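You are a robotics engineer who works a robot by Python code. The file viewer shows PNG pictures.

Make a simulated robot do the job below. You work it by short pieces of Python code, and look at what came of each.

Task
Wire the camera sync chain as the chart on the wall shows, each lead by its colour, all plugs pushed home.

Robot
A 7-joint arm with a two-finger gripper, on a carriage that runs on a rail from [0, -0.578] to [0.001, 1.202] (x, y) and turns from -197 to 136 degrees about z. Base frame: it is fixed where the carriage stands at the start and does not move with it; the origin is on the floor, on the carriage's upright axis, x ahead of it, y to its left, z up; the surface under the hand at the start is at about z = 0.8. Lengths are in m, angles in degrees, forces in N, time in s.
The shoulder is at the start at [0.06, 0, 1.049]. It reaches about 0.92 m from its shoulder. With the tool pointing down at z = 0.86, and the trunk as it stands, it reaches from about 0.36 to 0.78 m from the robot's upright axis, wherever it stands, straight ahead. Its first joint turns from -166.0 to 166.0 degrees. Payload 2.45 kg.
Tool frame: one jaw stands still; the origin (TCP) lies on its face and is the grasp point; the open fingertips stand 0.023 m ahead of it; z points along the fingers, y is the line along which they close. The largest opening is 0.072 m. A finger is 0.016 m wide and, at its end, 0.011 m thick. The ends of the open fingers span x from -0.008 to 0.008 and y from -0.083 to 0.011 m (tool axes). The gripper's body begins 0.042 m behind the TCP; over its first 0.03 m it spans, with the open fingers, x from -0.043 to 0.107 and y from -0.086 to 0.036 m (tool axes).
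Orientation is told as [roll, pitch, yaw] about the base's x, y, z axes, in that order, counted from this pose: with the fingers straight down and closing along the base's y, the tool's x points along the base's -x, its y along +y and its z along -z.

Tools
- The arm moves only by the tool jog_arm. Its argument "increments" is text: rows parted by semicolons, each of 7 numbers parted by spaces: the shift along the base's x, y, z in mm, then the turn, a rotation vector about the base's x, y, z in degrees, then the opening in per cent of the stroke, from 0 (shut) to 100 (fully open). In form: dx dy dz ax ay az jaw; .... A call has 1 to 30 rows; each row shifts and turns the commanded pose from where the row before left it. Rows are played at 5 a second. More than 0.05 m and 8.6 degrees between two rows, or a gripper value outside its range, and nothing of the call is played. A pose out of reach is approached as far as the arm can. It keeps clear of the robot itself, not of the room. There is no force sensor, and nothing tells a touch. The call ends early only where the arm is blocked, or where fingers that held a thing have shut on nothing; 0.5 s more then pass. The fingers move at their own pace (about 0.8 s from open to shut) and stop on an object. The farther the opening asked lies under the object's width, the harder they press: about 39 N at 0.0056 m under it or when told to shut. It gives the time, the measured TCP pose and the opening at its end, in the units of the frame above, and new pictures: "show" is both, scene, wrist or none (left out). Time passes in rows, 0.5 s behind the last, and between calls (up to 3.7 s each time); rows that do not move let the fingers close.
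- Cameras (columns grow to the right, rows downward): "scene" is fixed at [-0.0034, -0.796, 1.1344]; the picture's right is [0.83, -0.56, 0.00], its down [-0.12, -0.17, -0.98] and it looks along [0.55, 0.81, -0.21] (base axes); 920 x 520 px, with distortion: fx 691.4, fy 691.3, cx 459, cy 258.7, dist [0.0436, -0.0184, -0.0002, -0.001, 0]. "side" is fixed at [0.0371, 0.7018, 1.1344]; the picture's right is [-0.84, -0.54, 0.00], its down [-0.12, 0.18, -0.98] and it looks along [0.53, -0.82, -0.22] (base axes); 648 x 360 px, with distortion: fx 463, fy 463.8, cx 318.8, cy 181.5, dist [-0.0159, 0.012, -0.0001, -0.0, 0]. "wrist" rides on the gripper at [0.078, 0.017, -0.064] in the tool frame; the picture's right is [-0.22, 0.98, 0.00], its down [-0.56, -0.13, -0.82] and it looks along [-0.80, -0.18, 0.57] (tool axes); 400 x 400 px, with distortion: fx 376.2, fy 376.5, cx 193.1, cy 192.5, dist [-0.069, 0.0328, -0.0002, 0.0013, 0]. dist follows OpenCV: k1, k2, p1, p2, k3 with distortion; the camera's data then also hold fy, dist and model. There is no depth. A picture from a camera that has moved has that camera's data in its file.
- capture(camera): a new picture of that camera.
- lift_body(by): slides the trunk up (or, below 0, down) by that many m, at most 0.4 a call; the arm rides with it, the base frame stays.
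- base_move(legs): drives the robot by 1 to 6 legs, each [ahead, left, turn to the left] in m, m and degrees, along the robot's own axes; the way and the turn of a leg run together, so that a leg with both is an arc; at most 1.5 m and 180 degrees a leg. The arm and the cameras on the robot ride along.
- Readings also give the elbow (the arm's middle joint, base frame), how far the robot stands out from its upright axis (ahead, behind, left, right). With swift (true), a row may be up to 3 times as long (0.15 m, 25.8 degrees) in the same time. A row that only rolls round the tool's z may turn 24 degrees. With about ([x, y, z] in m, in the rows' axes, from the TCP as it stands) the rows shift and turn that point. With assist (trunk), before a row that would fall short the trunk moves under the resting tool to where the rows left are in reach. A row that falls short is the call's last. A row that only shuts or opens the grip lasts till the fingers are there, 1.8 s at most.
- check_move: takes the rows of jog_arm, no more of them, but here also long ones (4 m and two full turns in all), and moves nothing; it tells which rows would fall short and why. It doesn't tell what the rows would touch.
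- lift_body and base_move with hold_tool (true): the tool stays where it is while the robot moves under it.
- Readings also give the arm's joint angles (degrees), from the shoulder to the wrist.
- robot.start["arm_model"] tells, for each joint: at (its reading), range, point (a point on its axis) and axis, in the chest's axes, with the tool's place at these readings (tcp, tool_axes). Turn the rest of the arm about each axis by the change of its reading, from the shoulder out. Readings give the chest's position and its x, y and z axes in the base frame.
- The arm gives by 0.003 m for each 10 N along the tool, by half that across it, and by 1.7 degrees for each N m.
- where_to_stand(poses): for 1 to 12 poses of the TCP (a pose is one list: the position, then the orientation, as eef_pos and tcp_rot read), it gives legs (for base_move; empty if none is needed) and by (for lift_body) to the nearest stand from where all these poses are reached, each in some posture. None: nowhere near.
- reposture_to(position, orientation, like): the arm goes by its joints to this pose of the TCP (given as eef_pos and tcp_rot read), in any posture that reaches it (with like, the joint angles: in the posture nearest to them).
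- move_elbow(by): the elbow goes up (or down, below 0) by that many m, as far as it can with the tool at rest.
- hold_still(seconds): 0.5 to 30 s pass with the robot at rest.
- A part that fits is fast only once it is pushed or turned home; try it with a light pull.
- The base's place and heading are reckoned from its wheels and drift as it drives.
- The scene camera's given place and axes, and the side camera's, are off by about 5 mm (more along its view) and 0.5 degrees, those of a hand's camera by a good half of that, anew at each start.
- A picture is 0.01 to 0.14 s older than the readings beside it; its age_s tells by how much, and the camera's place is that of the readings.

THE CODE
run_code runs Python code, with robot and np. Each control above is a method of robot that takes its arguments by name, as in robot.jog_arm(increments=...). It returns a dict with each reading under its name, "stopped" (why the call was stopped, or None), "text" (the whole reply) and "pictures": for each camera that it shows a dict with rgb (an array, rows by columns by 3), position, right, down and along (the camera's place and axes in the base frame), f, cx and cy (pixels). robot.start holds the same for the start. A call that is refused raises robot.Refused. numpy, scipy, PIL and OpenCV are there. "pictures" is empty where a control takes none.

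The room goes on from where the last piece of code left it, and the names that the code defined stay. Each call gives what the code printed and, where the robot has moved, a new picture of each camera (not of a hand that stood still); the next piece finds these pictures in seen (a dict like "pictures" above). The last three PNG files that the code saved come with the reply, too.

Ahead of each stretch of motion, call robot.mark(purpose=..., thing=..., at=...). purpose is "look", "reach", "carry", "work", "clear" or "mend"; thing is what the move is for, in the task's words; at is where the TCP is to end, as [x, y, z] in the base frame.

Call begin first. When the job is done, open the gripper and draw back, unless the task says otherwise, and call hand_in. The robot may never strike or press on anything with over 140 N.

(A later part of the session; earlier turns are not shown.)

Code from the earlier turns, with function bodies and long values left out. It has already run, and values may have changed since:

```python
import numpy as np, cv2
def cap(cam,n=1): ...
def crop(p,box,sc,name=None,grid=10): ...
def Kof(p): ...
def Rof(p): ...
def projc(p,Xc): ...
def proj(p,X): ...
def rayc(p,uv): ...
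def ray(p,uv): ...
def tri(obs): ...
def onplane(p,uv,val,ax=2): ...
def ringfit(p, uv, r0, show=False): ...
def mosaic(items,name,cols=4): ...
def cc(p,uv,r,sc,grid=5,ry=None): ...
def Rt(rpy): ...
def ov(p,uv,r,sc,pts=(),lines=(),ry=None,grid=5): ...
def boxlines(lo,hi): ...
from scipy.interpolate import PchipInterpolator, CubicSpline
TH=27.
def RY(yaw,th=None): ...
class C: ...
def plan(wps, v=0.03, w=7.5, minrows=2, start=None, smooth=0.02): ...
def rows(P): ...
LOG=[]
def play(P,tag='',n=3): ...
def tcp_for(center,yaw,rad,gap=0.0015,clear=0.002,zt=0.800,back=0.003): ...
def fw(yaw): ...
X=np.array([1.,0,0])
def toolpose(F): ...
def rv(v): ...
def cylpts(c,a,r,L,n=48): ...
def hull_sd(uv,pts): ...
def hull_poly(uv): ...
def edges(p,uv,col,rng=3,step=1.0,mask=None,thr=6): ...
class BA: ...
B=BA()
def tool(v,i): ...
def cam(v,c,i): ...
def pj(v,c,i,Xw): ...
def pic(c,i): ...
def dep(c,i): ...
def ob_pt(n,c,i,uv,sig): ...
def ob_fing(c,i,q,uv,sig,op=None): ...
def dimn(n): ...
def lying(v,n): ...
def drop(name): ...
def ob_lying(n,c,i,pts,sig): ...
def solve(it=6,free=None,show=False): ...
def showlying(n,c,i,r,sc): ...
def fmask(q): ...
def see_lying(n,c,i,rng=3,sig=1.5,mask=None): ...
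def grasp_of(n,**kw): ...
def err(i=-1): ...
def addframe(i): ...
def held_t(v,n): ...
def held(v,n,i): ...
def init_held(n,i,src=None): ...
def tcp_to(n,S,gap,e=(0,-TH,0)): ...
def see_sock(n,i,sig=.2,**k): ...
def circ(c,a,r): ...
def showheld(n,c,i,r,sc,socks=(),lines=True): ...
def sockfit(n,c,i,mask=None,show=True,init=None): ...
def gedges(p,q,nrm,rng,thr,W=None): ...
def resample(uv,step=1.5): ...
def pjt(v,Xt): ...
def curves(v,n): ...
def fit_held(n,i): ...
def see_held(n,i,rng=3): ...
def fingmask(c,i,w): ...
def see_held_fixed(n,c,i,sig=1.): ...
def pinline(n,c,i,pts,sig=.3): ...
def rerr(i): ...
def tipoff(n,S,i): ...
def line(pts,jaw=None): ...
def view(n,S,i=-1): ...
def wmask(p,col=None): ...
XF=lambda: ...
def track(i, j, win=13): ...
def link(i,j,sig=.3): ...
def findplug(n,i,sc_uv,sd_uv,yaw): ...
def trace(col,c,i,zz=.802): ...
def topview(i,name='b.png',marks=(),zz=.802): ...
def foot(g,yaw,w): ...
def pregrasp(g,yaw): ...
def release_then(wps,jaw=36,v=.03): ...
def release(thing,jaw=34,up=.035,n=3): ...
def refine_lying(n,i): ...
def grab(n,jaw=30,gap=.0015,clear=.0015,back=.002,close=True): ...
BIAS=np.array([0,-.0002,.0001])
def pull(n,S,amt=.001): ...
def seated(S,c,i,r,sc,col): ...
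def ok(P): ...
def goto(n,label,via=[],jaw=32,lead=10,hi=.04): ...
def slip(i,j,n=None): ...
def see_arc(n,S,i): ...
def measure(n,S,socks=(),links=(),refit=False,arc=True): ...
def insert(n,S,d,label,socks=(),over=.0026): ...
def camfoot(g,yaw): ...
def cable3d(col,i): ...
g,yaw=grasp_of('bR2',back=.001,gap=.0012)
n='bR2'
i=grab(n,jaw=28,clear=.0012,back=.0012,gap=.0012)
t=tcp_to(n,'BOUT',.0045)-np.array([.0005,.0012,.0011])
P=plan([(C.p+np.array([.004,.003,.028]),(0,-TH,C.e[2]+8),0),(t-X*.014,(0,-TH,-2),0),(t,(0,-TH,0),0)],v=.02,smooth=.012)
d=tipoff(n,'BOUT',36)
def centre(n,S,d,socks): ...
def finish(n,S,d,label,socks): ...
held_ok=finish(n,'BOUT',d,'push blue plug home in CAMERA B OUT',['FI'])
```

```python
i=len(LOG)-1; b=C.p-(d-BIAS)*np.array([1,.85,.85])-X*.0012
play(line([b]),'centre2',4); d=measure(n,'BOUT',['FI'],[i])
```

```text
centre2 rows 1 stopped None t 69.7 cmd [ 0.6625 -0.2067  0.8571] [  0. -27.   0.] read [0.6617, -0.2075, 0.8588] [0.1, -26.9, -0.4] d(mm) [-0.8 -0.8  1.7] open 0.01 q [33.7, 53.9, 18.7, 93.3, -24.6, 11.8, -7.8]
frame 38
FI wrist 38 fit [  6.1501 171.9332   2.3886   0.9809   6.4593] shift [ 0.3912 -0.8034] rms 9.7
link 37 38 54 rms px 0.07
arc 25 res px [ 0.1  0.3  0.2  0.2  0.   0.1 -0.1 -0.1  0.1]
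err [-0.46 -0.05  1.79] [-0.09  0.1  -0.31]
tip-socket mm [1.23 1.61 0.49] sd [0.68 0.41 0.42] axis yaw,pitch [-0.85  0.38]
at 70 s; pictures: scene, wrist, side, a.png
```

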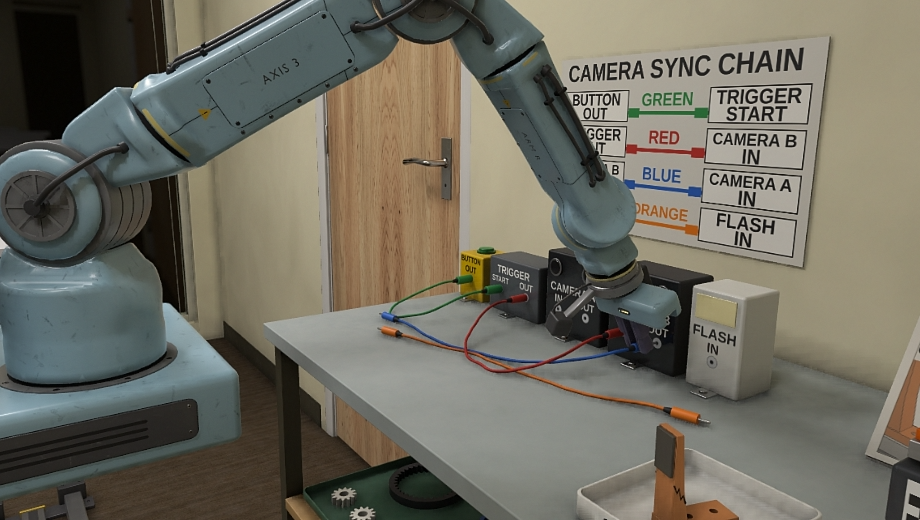

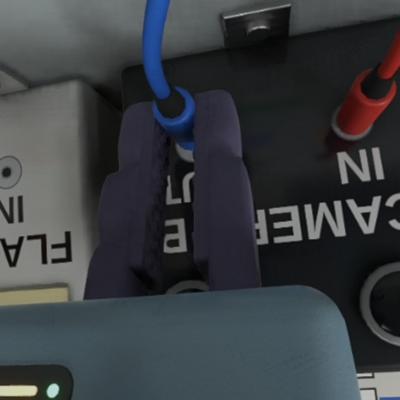

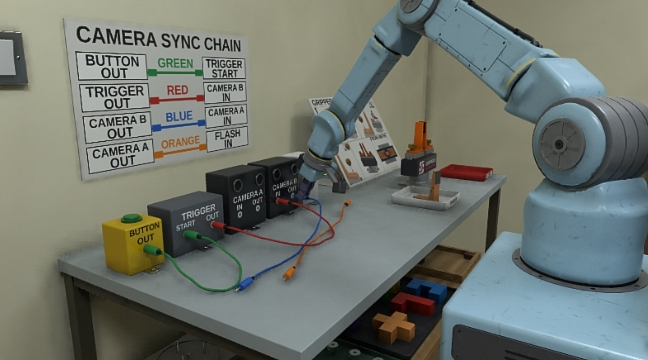

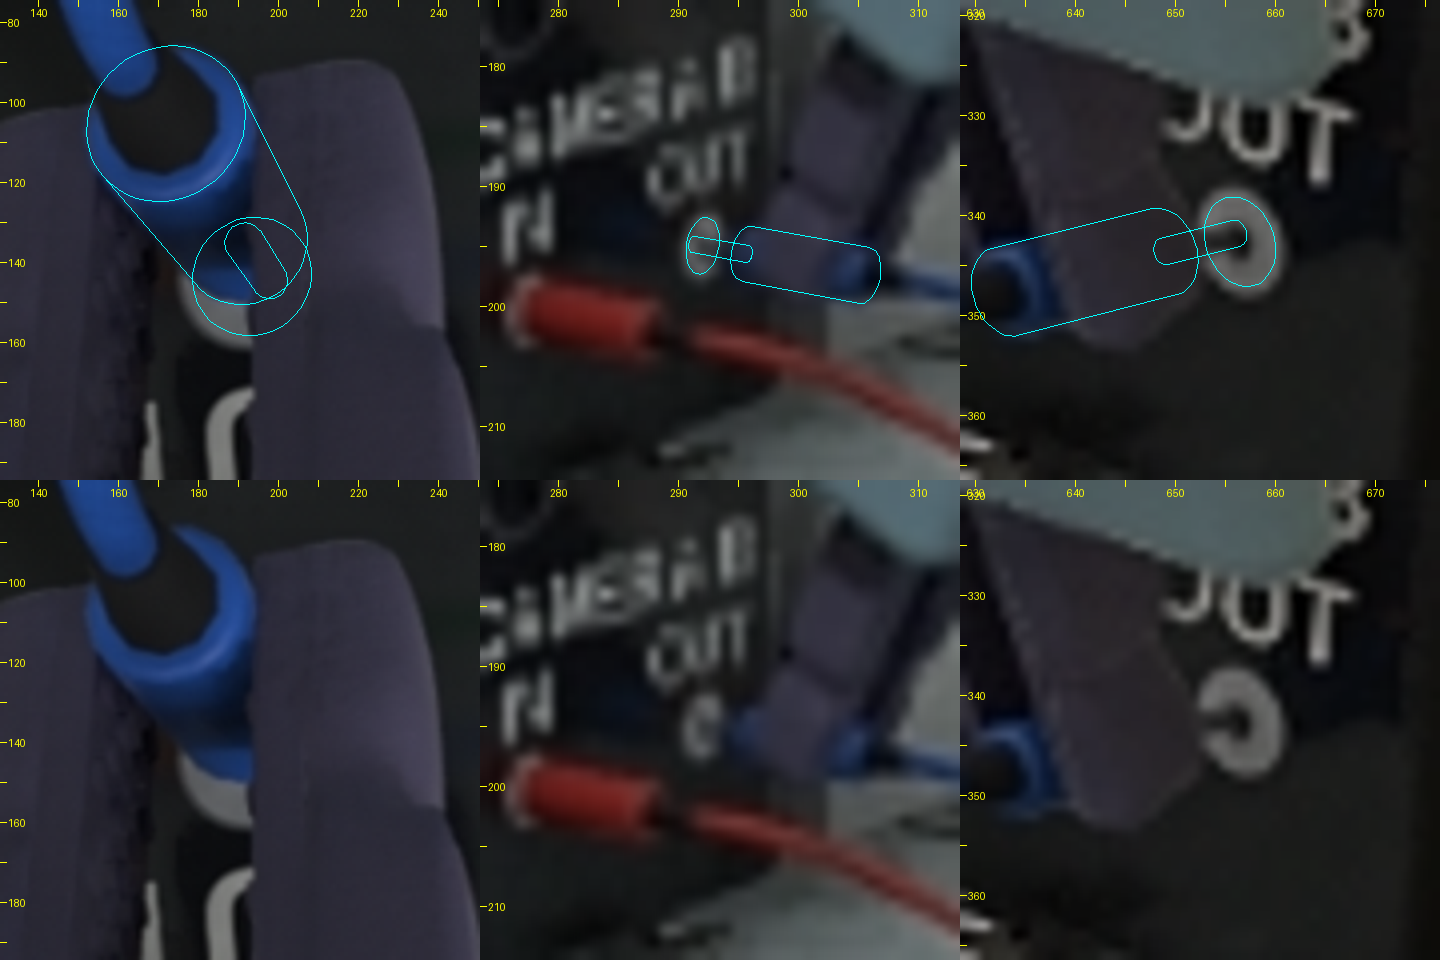

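```python
b=C.p-(d-BIAS)-np.array([0,.0003,.0003]); i0=len(LOG)-1
robot.mark(purpose='work',thing='push blue plug home in CAMERA B OUT',at=(b+X*.014).tolist())
play(line([b+X*.0012,b+X*.003,b+X*.006]),'in BOUT',4); d1=measure(n,'BOUT',(),[i0,i0-1]); sl=slip(36,i0+1)
assert abs(d1[0]-.006)<.0013 and sl<1.2
b=b-(d1-BIAS)*np.array([0,.7,.7])
play(line([b+X*q for q in [.0095,.012,.014,.0166,.0166]]),'home BOUT',4); d2=measure(n,'BOUT',(),[i0,i0+1]); sl=slip(36,i0+2)
assert abs(d2[0]-.0133)<.0012
pull(n,'BOUT',.0012)
i=len(LOG)-1
```

```text
in BOUT rows 3 stopped None t 70.7 cmd [ 0.6673 -0.2089  0.8564] [  0. -27.   0.] read [0.667, -0.2078, 0.8592] [0.0, -27.1, -0.4] d(mm) [-0.3  1.1  2.8] open 0.01 q [33.6, 54.4, 18.9, 92.1, -24.8, 12.4, -8.1]
frame 39
link 38 39 60 rms px 0.07
link 37 39 54 rms px 0.09
err [-0.31  0.54  2.21] [-0.11 -0.02 -0.25]
tip-socket mm [6.22 0.24 0.29] sd [0.68 0.41 0.42] axis yaw,pitch [-0.8  0.5]
slip px [-0.15 -0.07]
home BOUT rows 5 stopped None t 71.7 cmd [ 0.6779 -0.2092  0.8562] [  0. -27.   0.] read [0.6757, -0.2082, 0.8591] [0.1, -26.8, -0.3] d(mm) [-2.2  1.   2.9] open 0.01 q [33.3, 55.3, 19.2, 89.8, -25.1, 14.6, -8.8]
frame 40
link 38 40 54 rms px 0.09
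link 39 40 51 rms px 0.09
err [-2.91  0.76  2.57] [-0.04  0.24 -0.33]
tip-socket mm [14.15  0.1   0.33] sd [0.68 0.41 0.43] axis yaw,pitch [-0.88  0.24]
slip px [-0.2  -0.11]
pull BOUT rows 3 stopped None t 72.4 cmd [ 0.6738 -0.2092  0.8562] [  0. -27.   0.] read [0.6755, -0.2083, 0.8588] [0.1, -27.2, -0.2] d(mm) [1.7 0.9 2.6] open 0.01 q [33.5, 55.1, 19.2, 90.4, -24.9, 13.5, -8.7]
frame 41
link 40 41 54 rms px 0.06
tip-socket mm [14.19  0.09  0.32] sd [0.68 0.41 0.43] axis yaw,pitch [-0.88  0.24]
tip-socket mm [14.12  0.09  0.36] sd [0.68 0.41 0.43] axis yaw,pitch [-0.71  0.66]
moved back mm 0.07 err [1.0246 0.5703 2.2909]
at 72 s; pictures: scene, wrist, side, a.png
```

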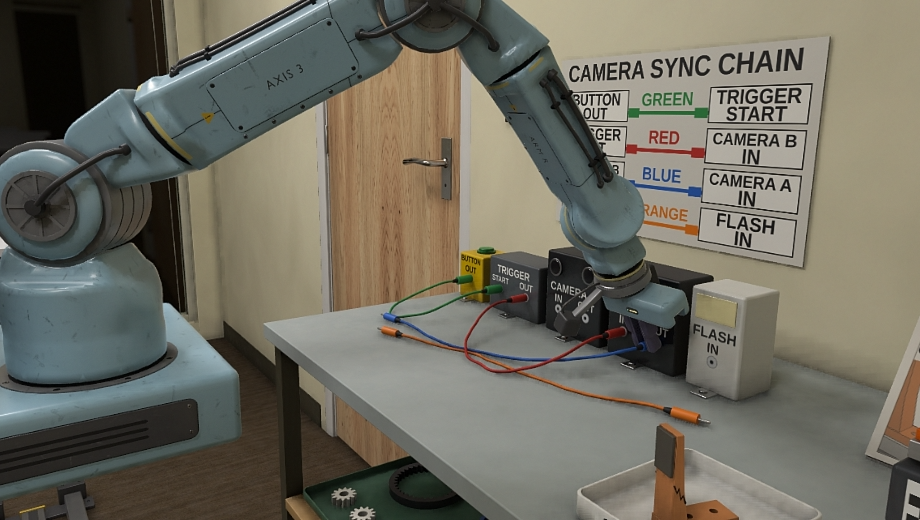

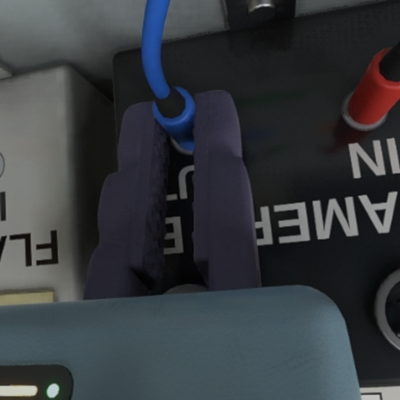

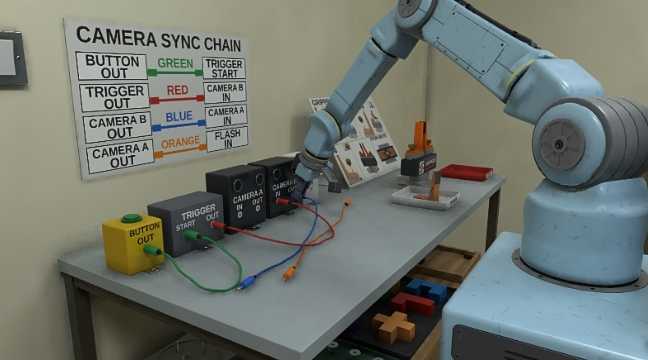

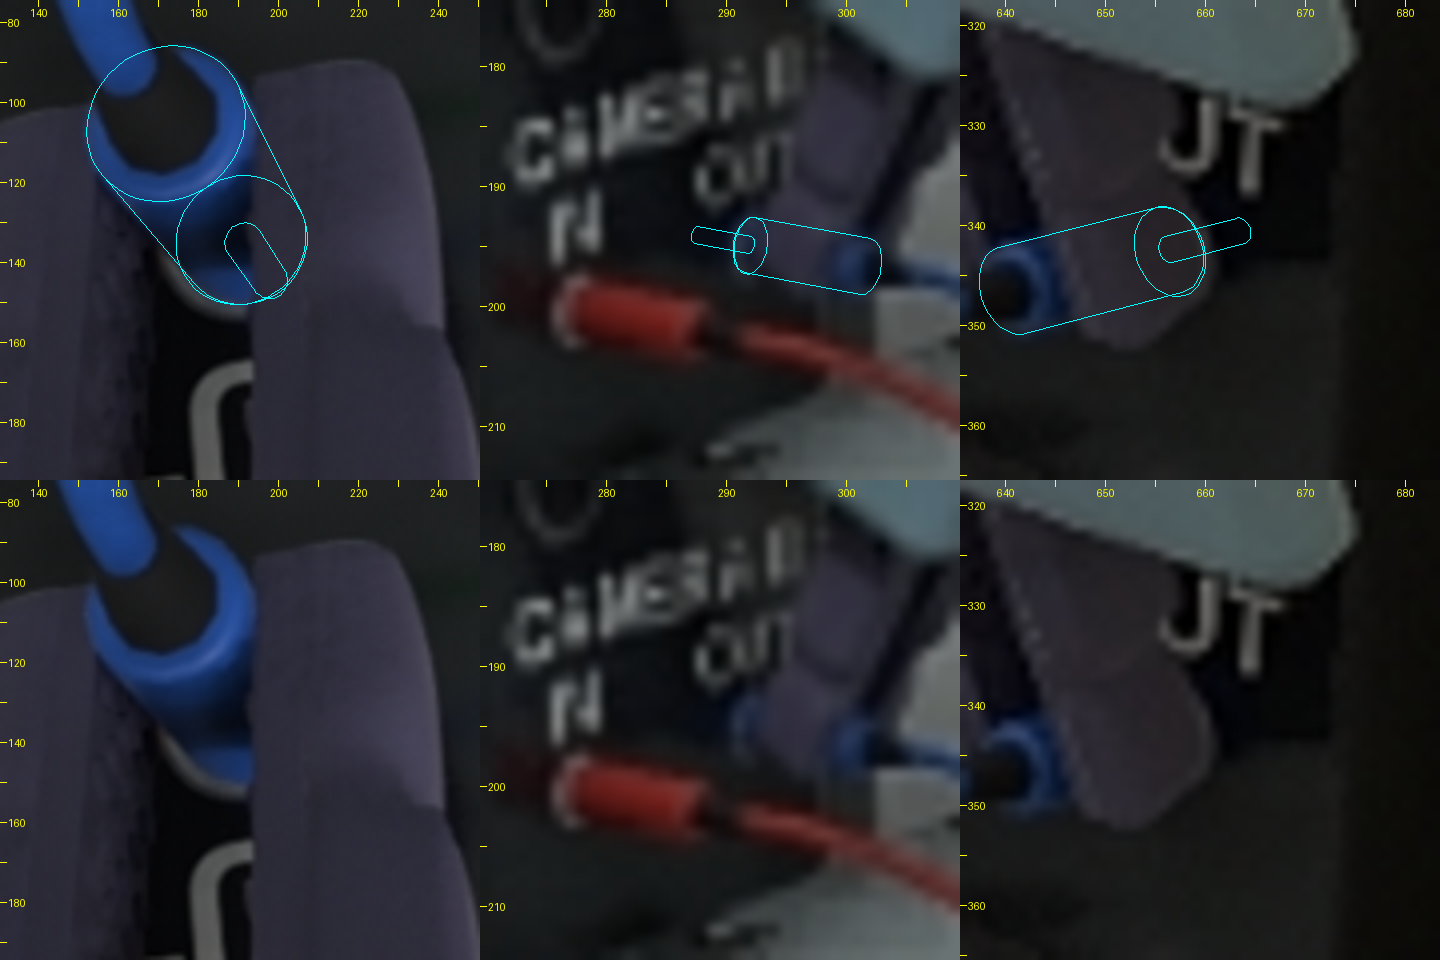

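```python
i=len(LOG)-1
findplug('bL3',i,(391,318),(248,282),97)
g,yaw=grasp_of('bL3',back=.002,gap=.001)
fp=foot(g,yaw,.016); print(fp,camfoot(g,yaw))
topview(i,marks=fp+camfoot(g,yaw))
mosaic([ov(LOG[i]['scene'],(400,318),30,12,[],[pj(B.v,'scene',i,np.c_[f[:,:2],np.full(5,.802)]) for f in fp]),ov(LOG[i]['side'],(245,278),30,12,[],[pj(B.v,'side',i,np.c_[f[:,:2],np.full(5,.802)]) for f in fp])],'a.png')
W=cable3d('g',i)
for y in np.arange(.12,.22,.009):
    w=W[(abs(W[:,1]-y)<.003)&(W[:,0]<.6)]
    if len(w): print('green',round(y,3),np.median(w,0),w[:,0].min(),w[:,0].max(),w[:,2].min(),w[:,2].max())
```

```text
(array([0.5111, 0.1743, 0.8052]), [array([ 0.01, -0.03]), array([0.01, 0.03])])
bL3 [0.5128 0.1757] 100.59218644048626 [0.0004 0.0006 0.0326]
[array([[0.5052, 0.1796, 0.8092],
       [0.5078, 0.1656, 0.8019],
       [0.497 , 0.1636, 0.8019],
       [0.4944, 0.1776, 0.8092],
       [0.5052, 0.1796, 0.8092]]), array([[0.5317, 0.1846, 0.8092],
       [0.5343, 0.1706, 0.8019],
       [0.5235, 0.1685, 0.8019],
       [0.5209, 0.1826, 0.8092],
       [0.5317, 0.1846, 0.8092]])] [array([[0.5229, 0.0739, 0.8477],
       [0.5302, 0.0348, 0.8443],
       [0.4968, 0.0285, 0.8443],
       [0.4895, 0.0676, 0.8477],
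       [0.5229, 0.0739, 0.8477]])]
green 0.138 [0.585  0.1365 0.823 ] 0.5760000000000001 0.5940000000000001 0.8200000000000001 0.8260000000000001
green 0.147 [0.558 0.144 0.814] 0.558 0.558 0.8140000000000001 0.8140000000000001
green 0.156 [0.544  0.1545 0.81  ] 0.542 0.546 0.81 0.81
green 0.174 [0.532  0.1725 0.819 ] 0.53 0.534 0.806 0.8320000000000001
green 0.183 [0.522 0.18  0.824] 0.52 0.522 0.8220000000000001 0.8260000000000001
green 0.219 [0.532 0.216 0.802] 0.532 0.532 0.802 0.802
at 72 s; pictures: b.png, a.png
```

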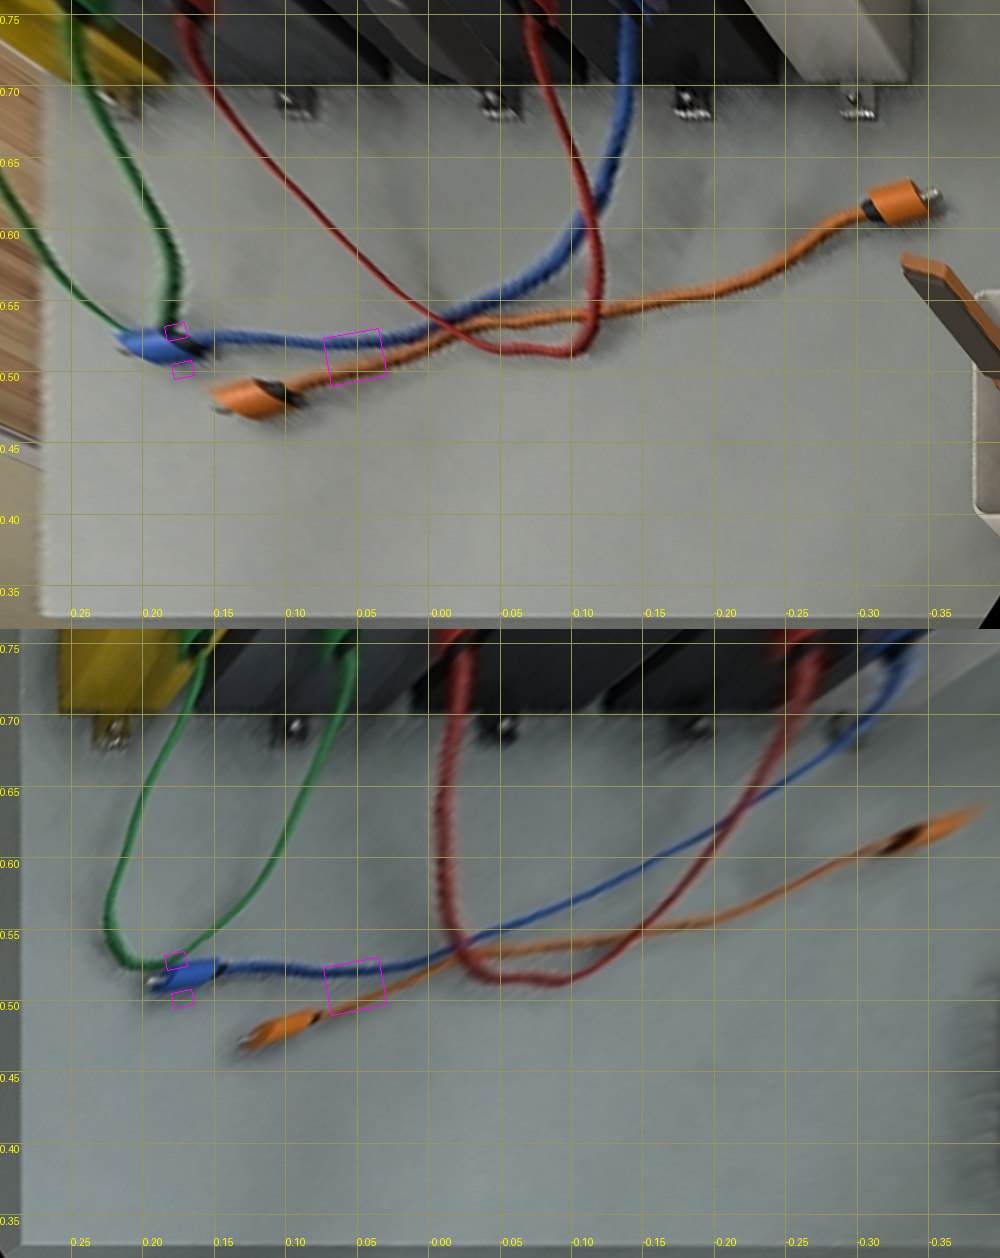

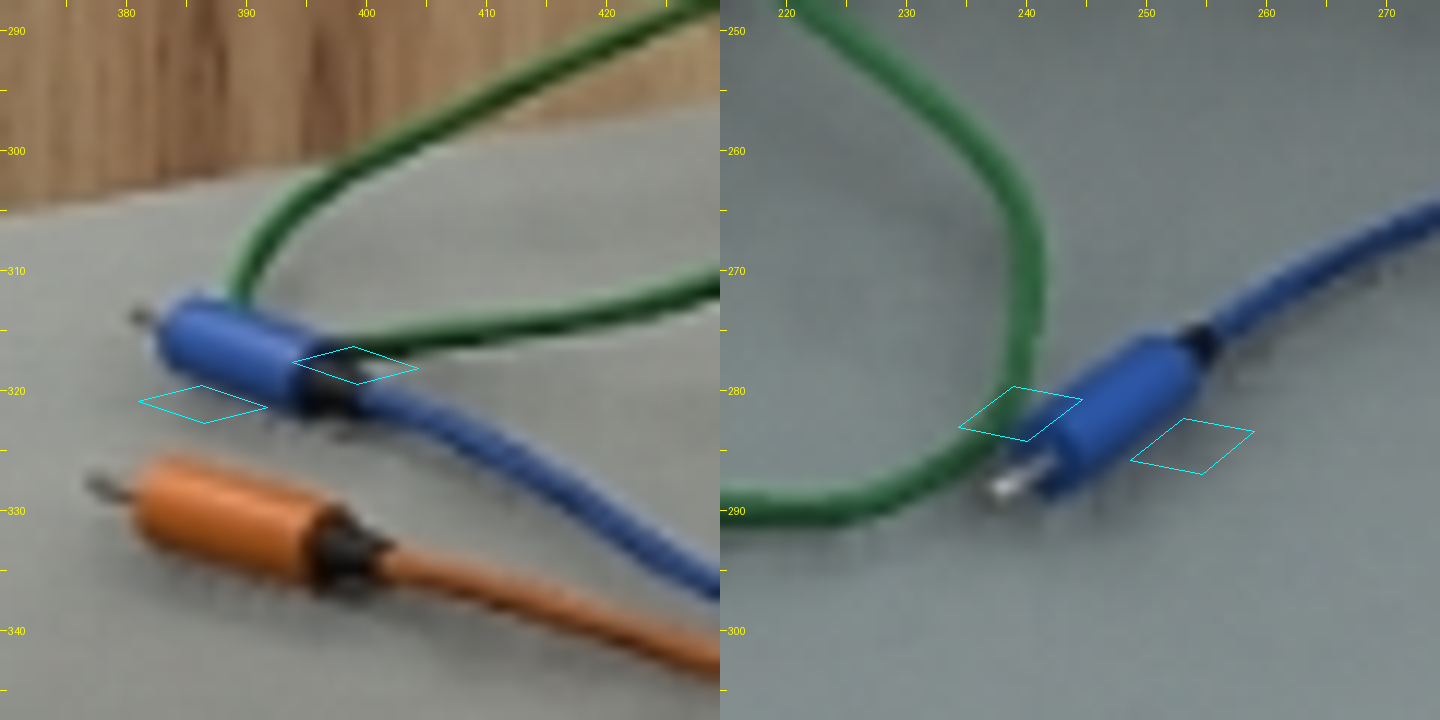

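```python
F=release('blue lead plug in CAMERA B OUT',jaw=32); err()
i=goto('bL3','blue lead, free plug',lead=8,hi=.036,jaw=22)
g,yaw=grasp_of('bL3',back=.004,gap=.003); w=LOG[i]['r']['opening']
mosaic([showlying('bL3','wrist',i,80,3),seated('BOUT','side',i-1,20,12,'b'),seated('BOUT','scene',i,20,12,'b'),cc(LOG[i-1]['wrist'],(180,60),60,4,10)],'a.png',2)
ov(LOG[i]['wrist'],(150,90),90,5,[],[pj(B.v,'wrist',i,f) for f in foot(g,yaw,w)],grid=10).save('b.png')
```

```text
release rows 4 stopped None t 73.9 cmd [ 0.6579 -0.2062  0.8874] [  0. -27.   0.] read [0.6578, -0.2048, 0.8895] [0.5, -26.8, -0.4] d(mm) [-0.1  1.4  2.1] open 0.0232 q [35.0, 50.6, 20.6, 94.4, -24.5, 14.9, -9.2]
frame 42
pre bL3 rows 16 stopped None t 77.6 cmd [0.5053 0.1437 0.8475] [  0.     -27.     100.5922] read [0.5042, 0.1446, 0.8489] [0.3, -26.8, 100.4] d(mm) [-1.1  0.9  1.4] open 0.0174 q [29.7, 62.4, 54.3, 114.1, -52.2, 33.2, -63.7]
frame 43
[0.0002 0.0001 0.0025] [-0.2065  0.0993 -0.1405]
bL3 [0.5127 0.1761] 98.82250087028721 [0.0003 0.0005 0.0083] err [ 0.0002 -0.      0.0022]
at 78 s; pictures: scene, wrist, side, a.png, b.png
```

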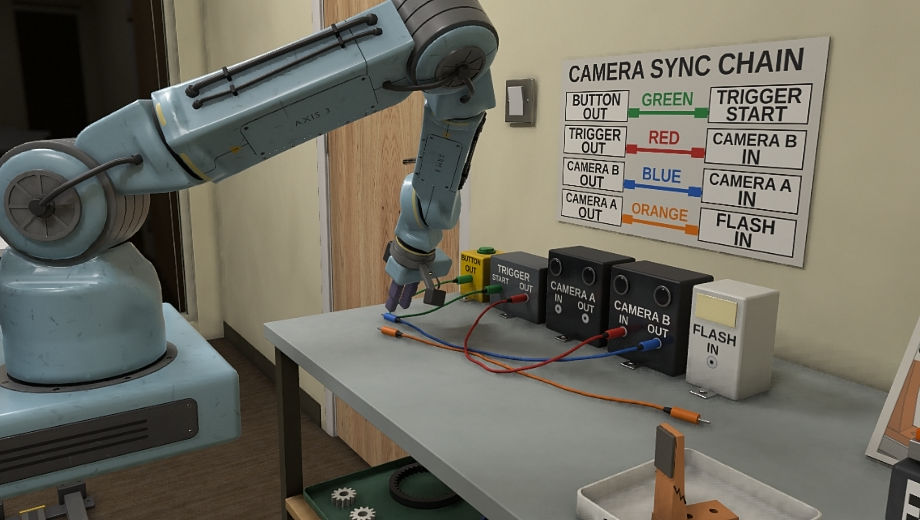

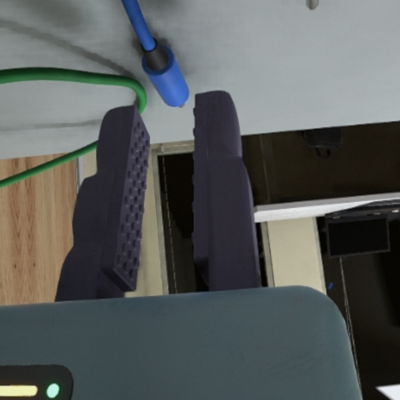

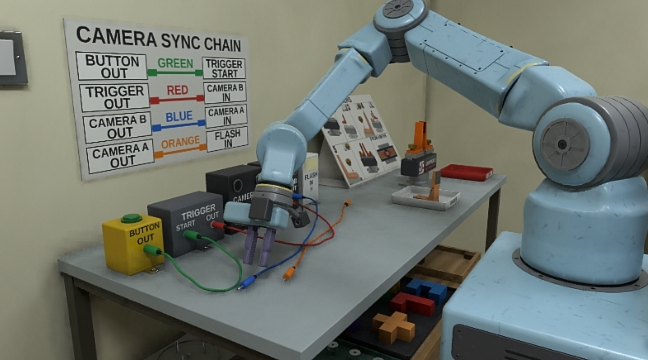

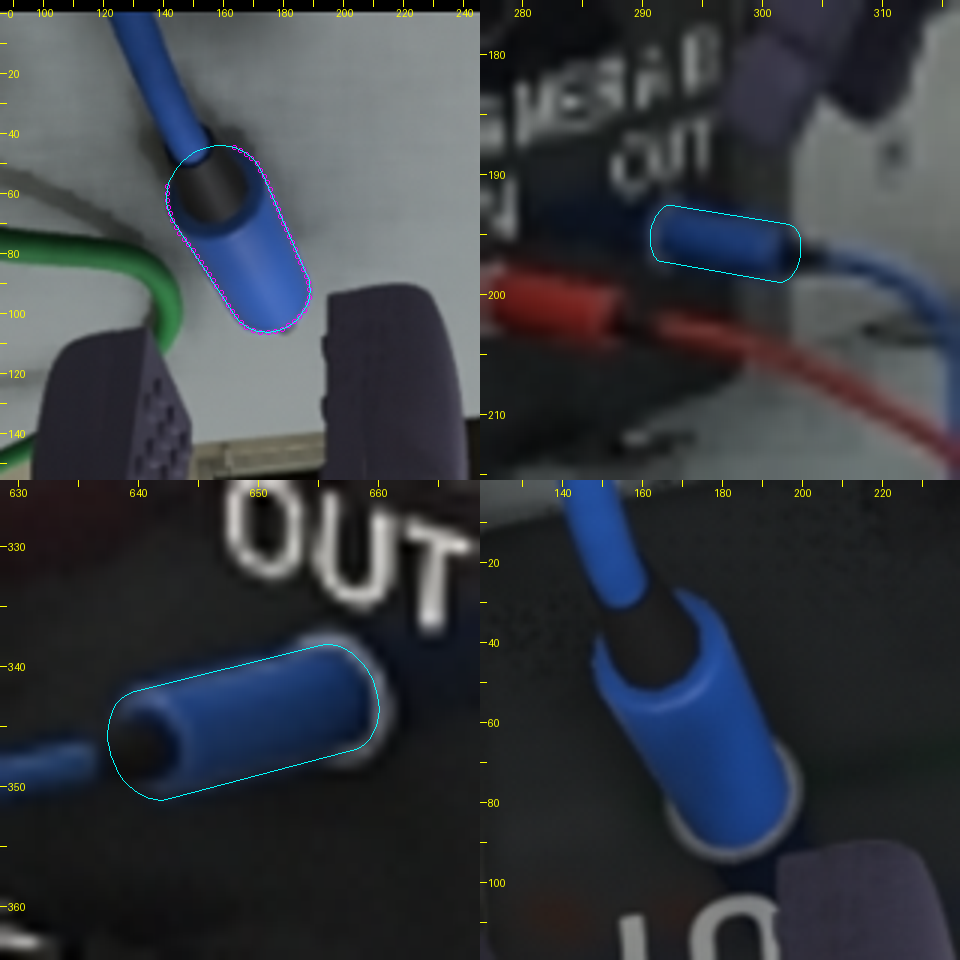

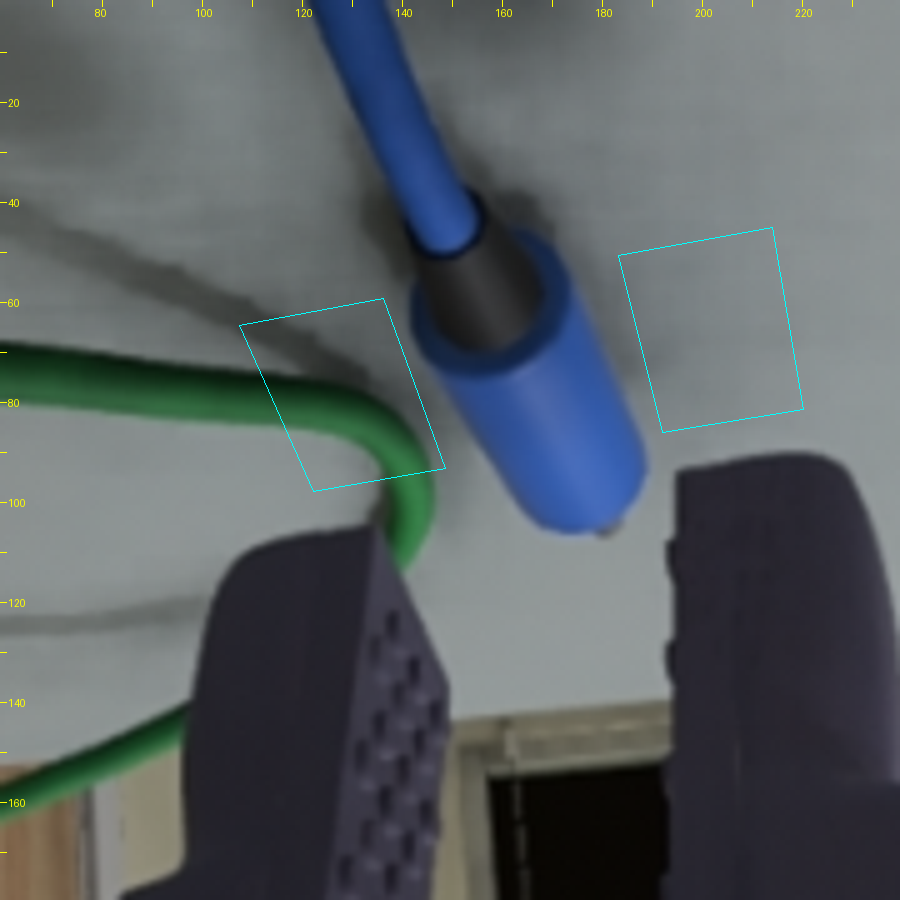

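```python
pw=pic('wrist',43); ps=pic('side',41)
sp=np.array([(230,255),(235.5,259.5),(239.5,265.5),(240.3,271),(239.7,277),(238.2,281.5),(235,285.5),(229,288.8),(222,290.2)])
ss=np.linspace(0,8,400); spl=CubicSpline(np.arange(9),sp)(ss)
GP=[]
for uv in [(0,77),(30,73),(60,73.5),(80,76),(100,78.5),(120,80.5),(130,83.5),(137,89),(141.5,97),(141.5,104)]:
    d=ray(pw,uv); W=pw['position']+np.outer(np.linspace(.1,.2,500),d); W=W[W[:,2]>.8015]
    D=np.linalg.norm(proj(ps,W)[:,None]-spl[None],axis=2).min(1); k=D.argmin(); GP.append(W[k]); print(uv,W[k],D[k].round(2))
for back in(.002,.004,.0055):
    g,yaw=grasp_of('bL3',back=back,gap=.0045,clear=.0012); print(back,(((np.array(GP)-g)@RY(yaw)+[0,.0174,0])*1000).round(1).tolist())
```

```text
(0, 77) [0.5608 0.1426 0.816 ] 0.04
(30, 73) [0.5535 0.1469 0.8134] 0.03
(60, 73.5) [0.5464 0.1534 0.8113] 0.01
(80, 76) [0.5415 0.159  0.81  ] 0.06
(100, 78.5) [0.5362 0.1655 0.8084] 0.06
(120, 80.5) [0.5305 0.1738 0.8059] 0.03
(130, 83.5) [0.5276 0.1789 0.8051] 0.01
(137, 89) [0.5253 0.1814 0.8065] 0.02
(141.5, 97) [0.5237 0.1812 0.8101] 0.03
(141.5, 104) [0.5272 0.2087 0.8016] 0.03
0.002 [[29.6, -35.3, -4.7], [25.9, -28.8, 0.0], [20.3, -22.7, 5.3], [15.2, -18.7, 9.3], [9.5, -14.5, 14.1], [2.6, -10.2, 20.4], [-1.9, -8.0, 23.6], [-5.1, -6.2, 23.6], [-6.8, -4.6, 20.4], [-26.7, -12.2, 40.1]]
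0.004 [[27.8, -35.3, -3.8], [24.2, -28.8, 0.9], [18.5, -22.7, 6.2], [13.5, -18.7, 10.2], [7.7, -14.5, 15.0], [0.8, -10.2, 21.3], [-3.7, -8.0, 24.5], [-6.9, -6.2, 24.5], [-8.6, -4.6, 21.3], [-28.5, -12.2, 41.0]]
0.0055 [[26.5, -35.3, -3.1], [22.8, -28.8, 1.6], [17.2, -22.7, 6.9], [12.1, -18.7, 10.9], [6.4, -14.5, 15.6], [-0.6, -10.2, 22.0], [-5.1, -8.0, 25.2], [-8.2, -6.2, 25.2], [-10.0, -4.6, 22.0], [-29.8, -12.2, 41.7]]
at 78 s; pictures: none, as the robot has not moved
```

```python
n='bL3';C.n=n
B.v['F43'][2]-=.0004
i=grab(n,jaw=22,clear=.0012,back=.004,gap=.004,close=False)
showlying(n,'wrist',i,80,5).save('a.png')
```

```text
grab bL3 rows 4 stopped None t 78.7 cmd [0.505  0.1608 0.8234] [  0.     -27.      98.8225] read [0.5053, 0.1601, 0.827] [0.3, -26.8, 98.5] d(mm) [ 0.3 -0.7  3.6] open 0.0174 q [25.8, 63.7, 50.7, 113.5, -52.8, 28.2, -58.5]
frame 44
[ 0.0012 -0.0007  0.0039]
at 79 s; pictures: scene, wrist, side, a.png
```

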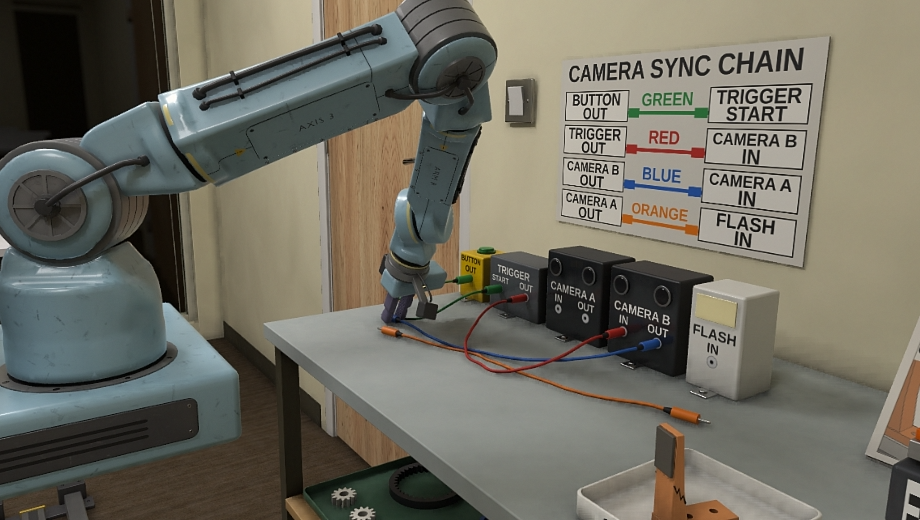

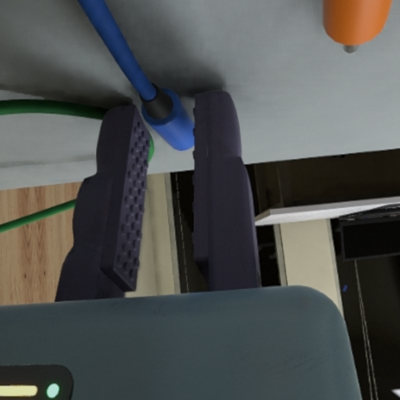

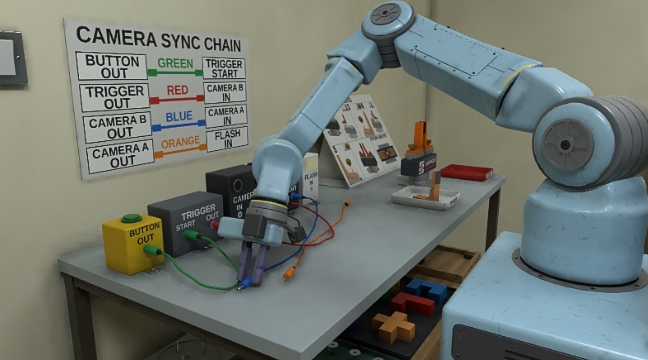

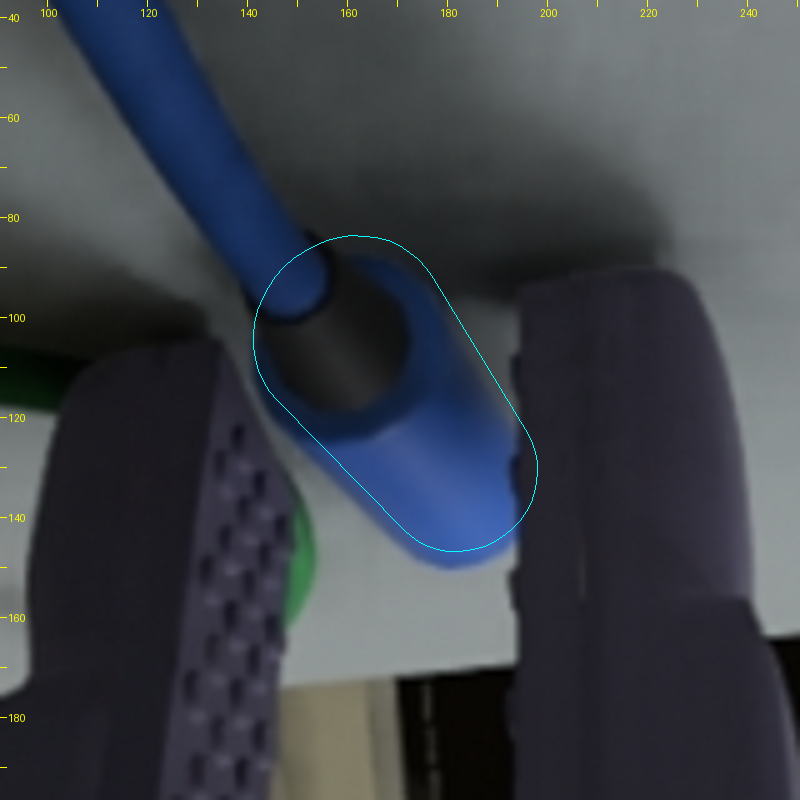

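```python
refine_lying(n,44)
F=play(np.array([np.r_[C.p,C.e,C.j],np.r_[C.p,C.e,0]]),'close',4); i=len(LOG)-1; err(i); B.v['F%d'%i]=B.v['F44'].copy()
init_held(n,i); fit_held(n,i); see_held_fixed(n,'side',i); solve(2); print(B.v['H'+n]); view(n,'AI')
```

```text
bL3 [0.5127 0.1756] 98.70458528282722 [0.0001 0.0003 0.0065] err [ 0.0009 -0.001   0.0027]
close rows 1 stopped None t 79.4 cmd [0.505  0.1608 0.8234] [  0.     -27.      98.8225] read [0.5052, 0.16, 0.8271] [0.3, -26.8, 98.5] d(mm) [ 0.2 -0.8  3.7] open 0.0102 q [25.8, 63.7, 50.7, 113.5, -52.8, 28.1, -58.5]
frame 45
held [ 0.0147 -0.0058 -0.0202  0.      0.    ]
held [ 0.0147 -0.0055 -0.0206 -0.0017  0.0064] [0.0008 0.0002 0.0003 0.011  0.0103]
[ 0.0143 -0.0053 -0.0204 -0.0029  0.0082]
at 79 s; pictures: scene, wrist, side, a.png
```

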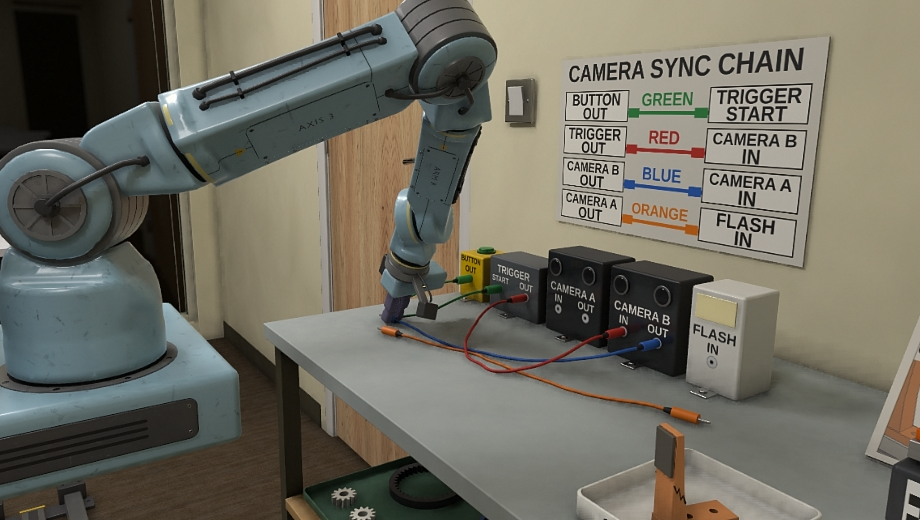

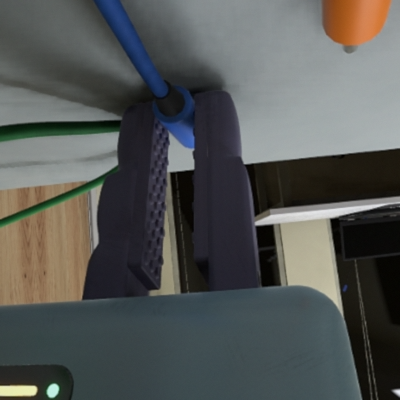

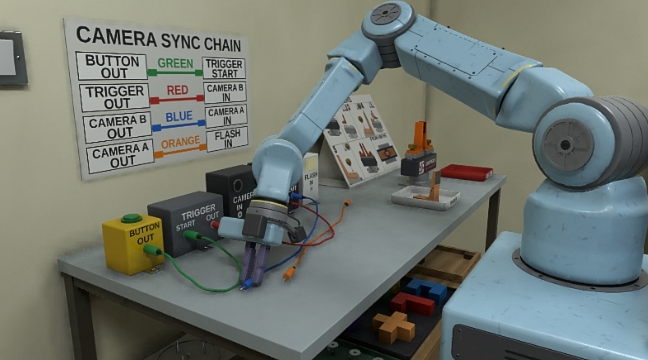

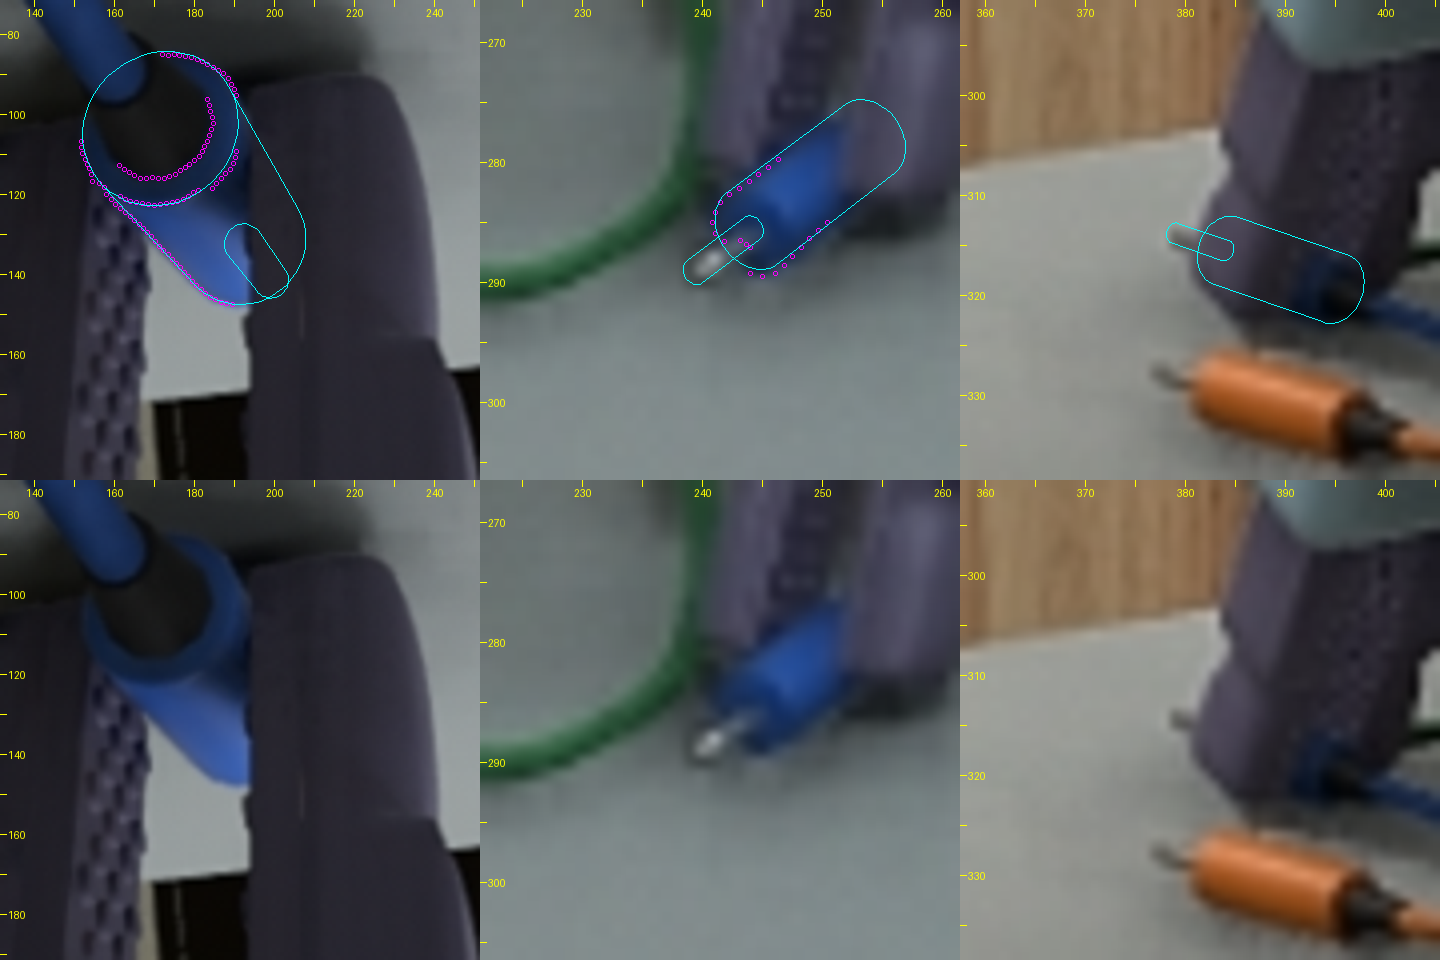

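```python
def carry(n,S,via,label,e=(.0003,.0011,.0009)):
    t=tcp_to(n,S,.0045)-np.array(e); print(t)
    P=plan(via(t)+[(t-X*.02,(0,-TH,0),0),(t-X*.003,(0,-TH,0),0)],v=.02,smooth=.012); P=np.r_[P,[np.r_[t,0,-TH,0,0]]]
    assert ok(P)
    robot.mark(purpose='carry',thing=label,at=t.tolist()); play(P,'pre '+S,4)
i=len(LOG)-1
carry(n,'AI',lambda t:[(C.p+np.array([-.002,-.012,.032]),(0,-TH,C.e[2]-5),0),(np.array([.54,.065,.878]),(0,-TH,42),0),(np.array([.605,t[1]+.006,.872]),(0,-TH,6),0)],'blue lead plug to CAMERA A IN')
d=measure(n,'AI',['AO'],[22,23,29],refit=True); slip(i,i+1); topview(i+1)
```

```text
[ 0.6545 -0.0152  0.859 ]
pre AI rows 19 stopped None t 83.7 cmd [ 0.6545 -0.0152  0.859 ] [  0. -27.   0.] read [0.6544, -0.0148, 0.8607] [0.2, -27.1, 0.0] d(mm) [-0.1  0.4  1.7] open 0.0102 q [2.8, 48.1, 1.5, 104.2, -4.9, 0.8, 2.4]
frame 46
AO wrist 46 fit [ 70.3651 163.6815   2.4106   0.9876   7.2376] shift [ 0.2312 -2.7953] rms 3.6
link 29 46 14 rms px 0.19
held [ 0.0142 -0.0054 -0.0205 -0.0009  0.0063] [0.0005 0.0002 0.0002 0.0114 0.01  ]
arc 12 res px [-0.8 -0.6 -0.7 -0.9]
err [-0.45  0.78  1.31] [ 0.03 -0.    0.13]
tip-socket mm [-5.26 -0.41  0.42] sd [0.74 0.46 0.51] axis yaw,pitch [ 0.48 -0.04]
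slip px [-0.16 -0.25]
at 84 s; pictures: scene, wrist, side, a.png, b.png
```

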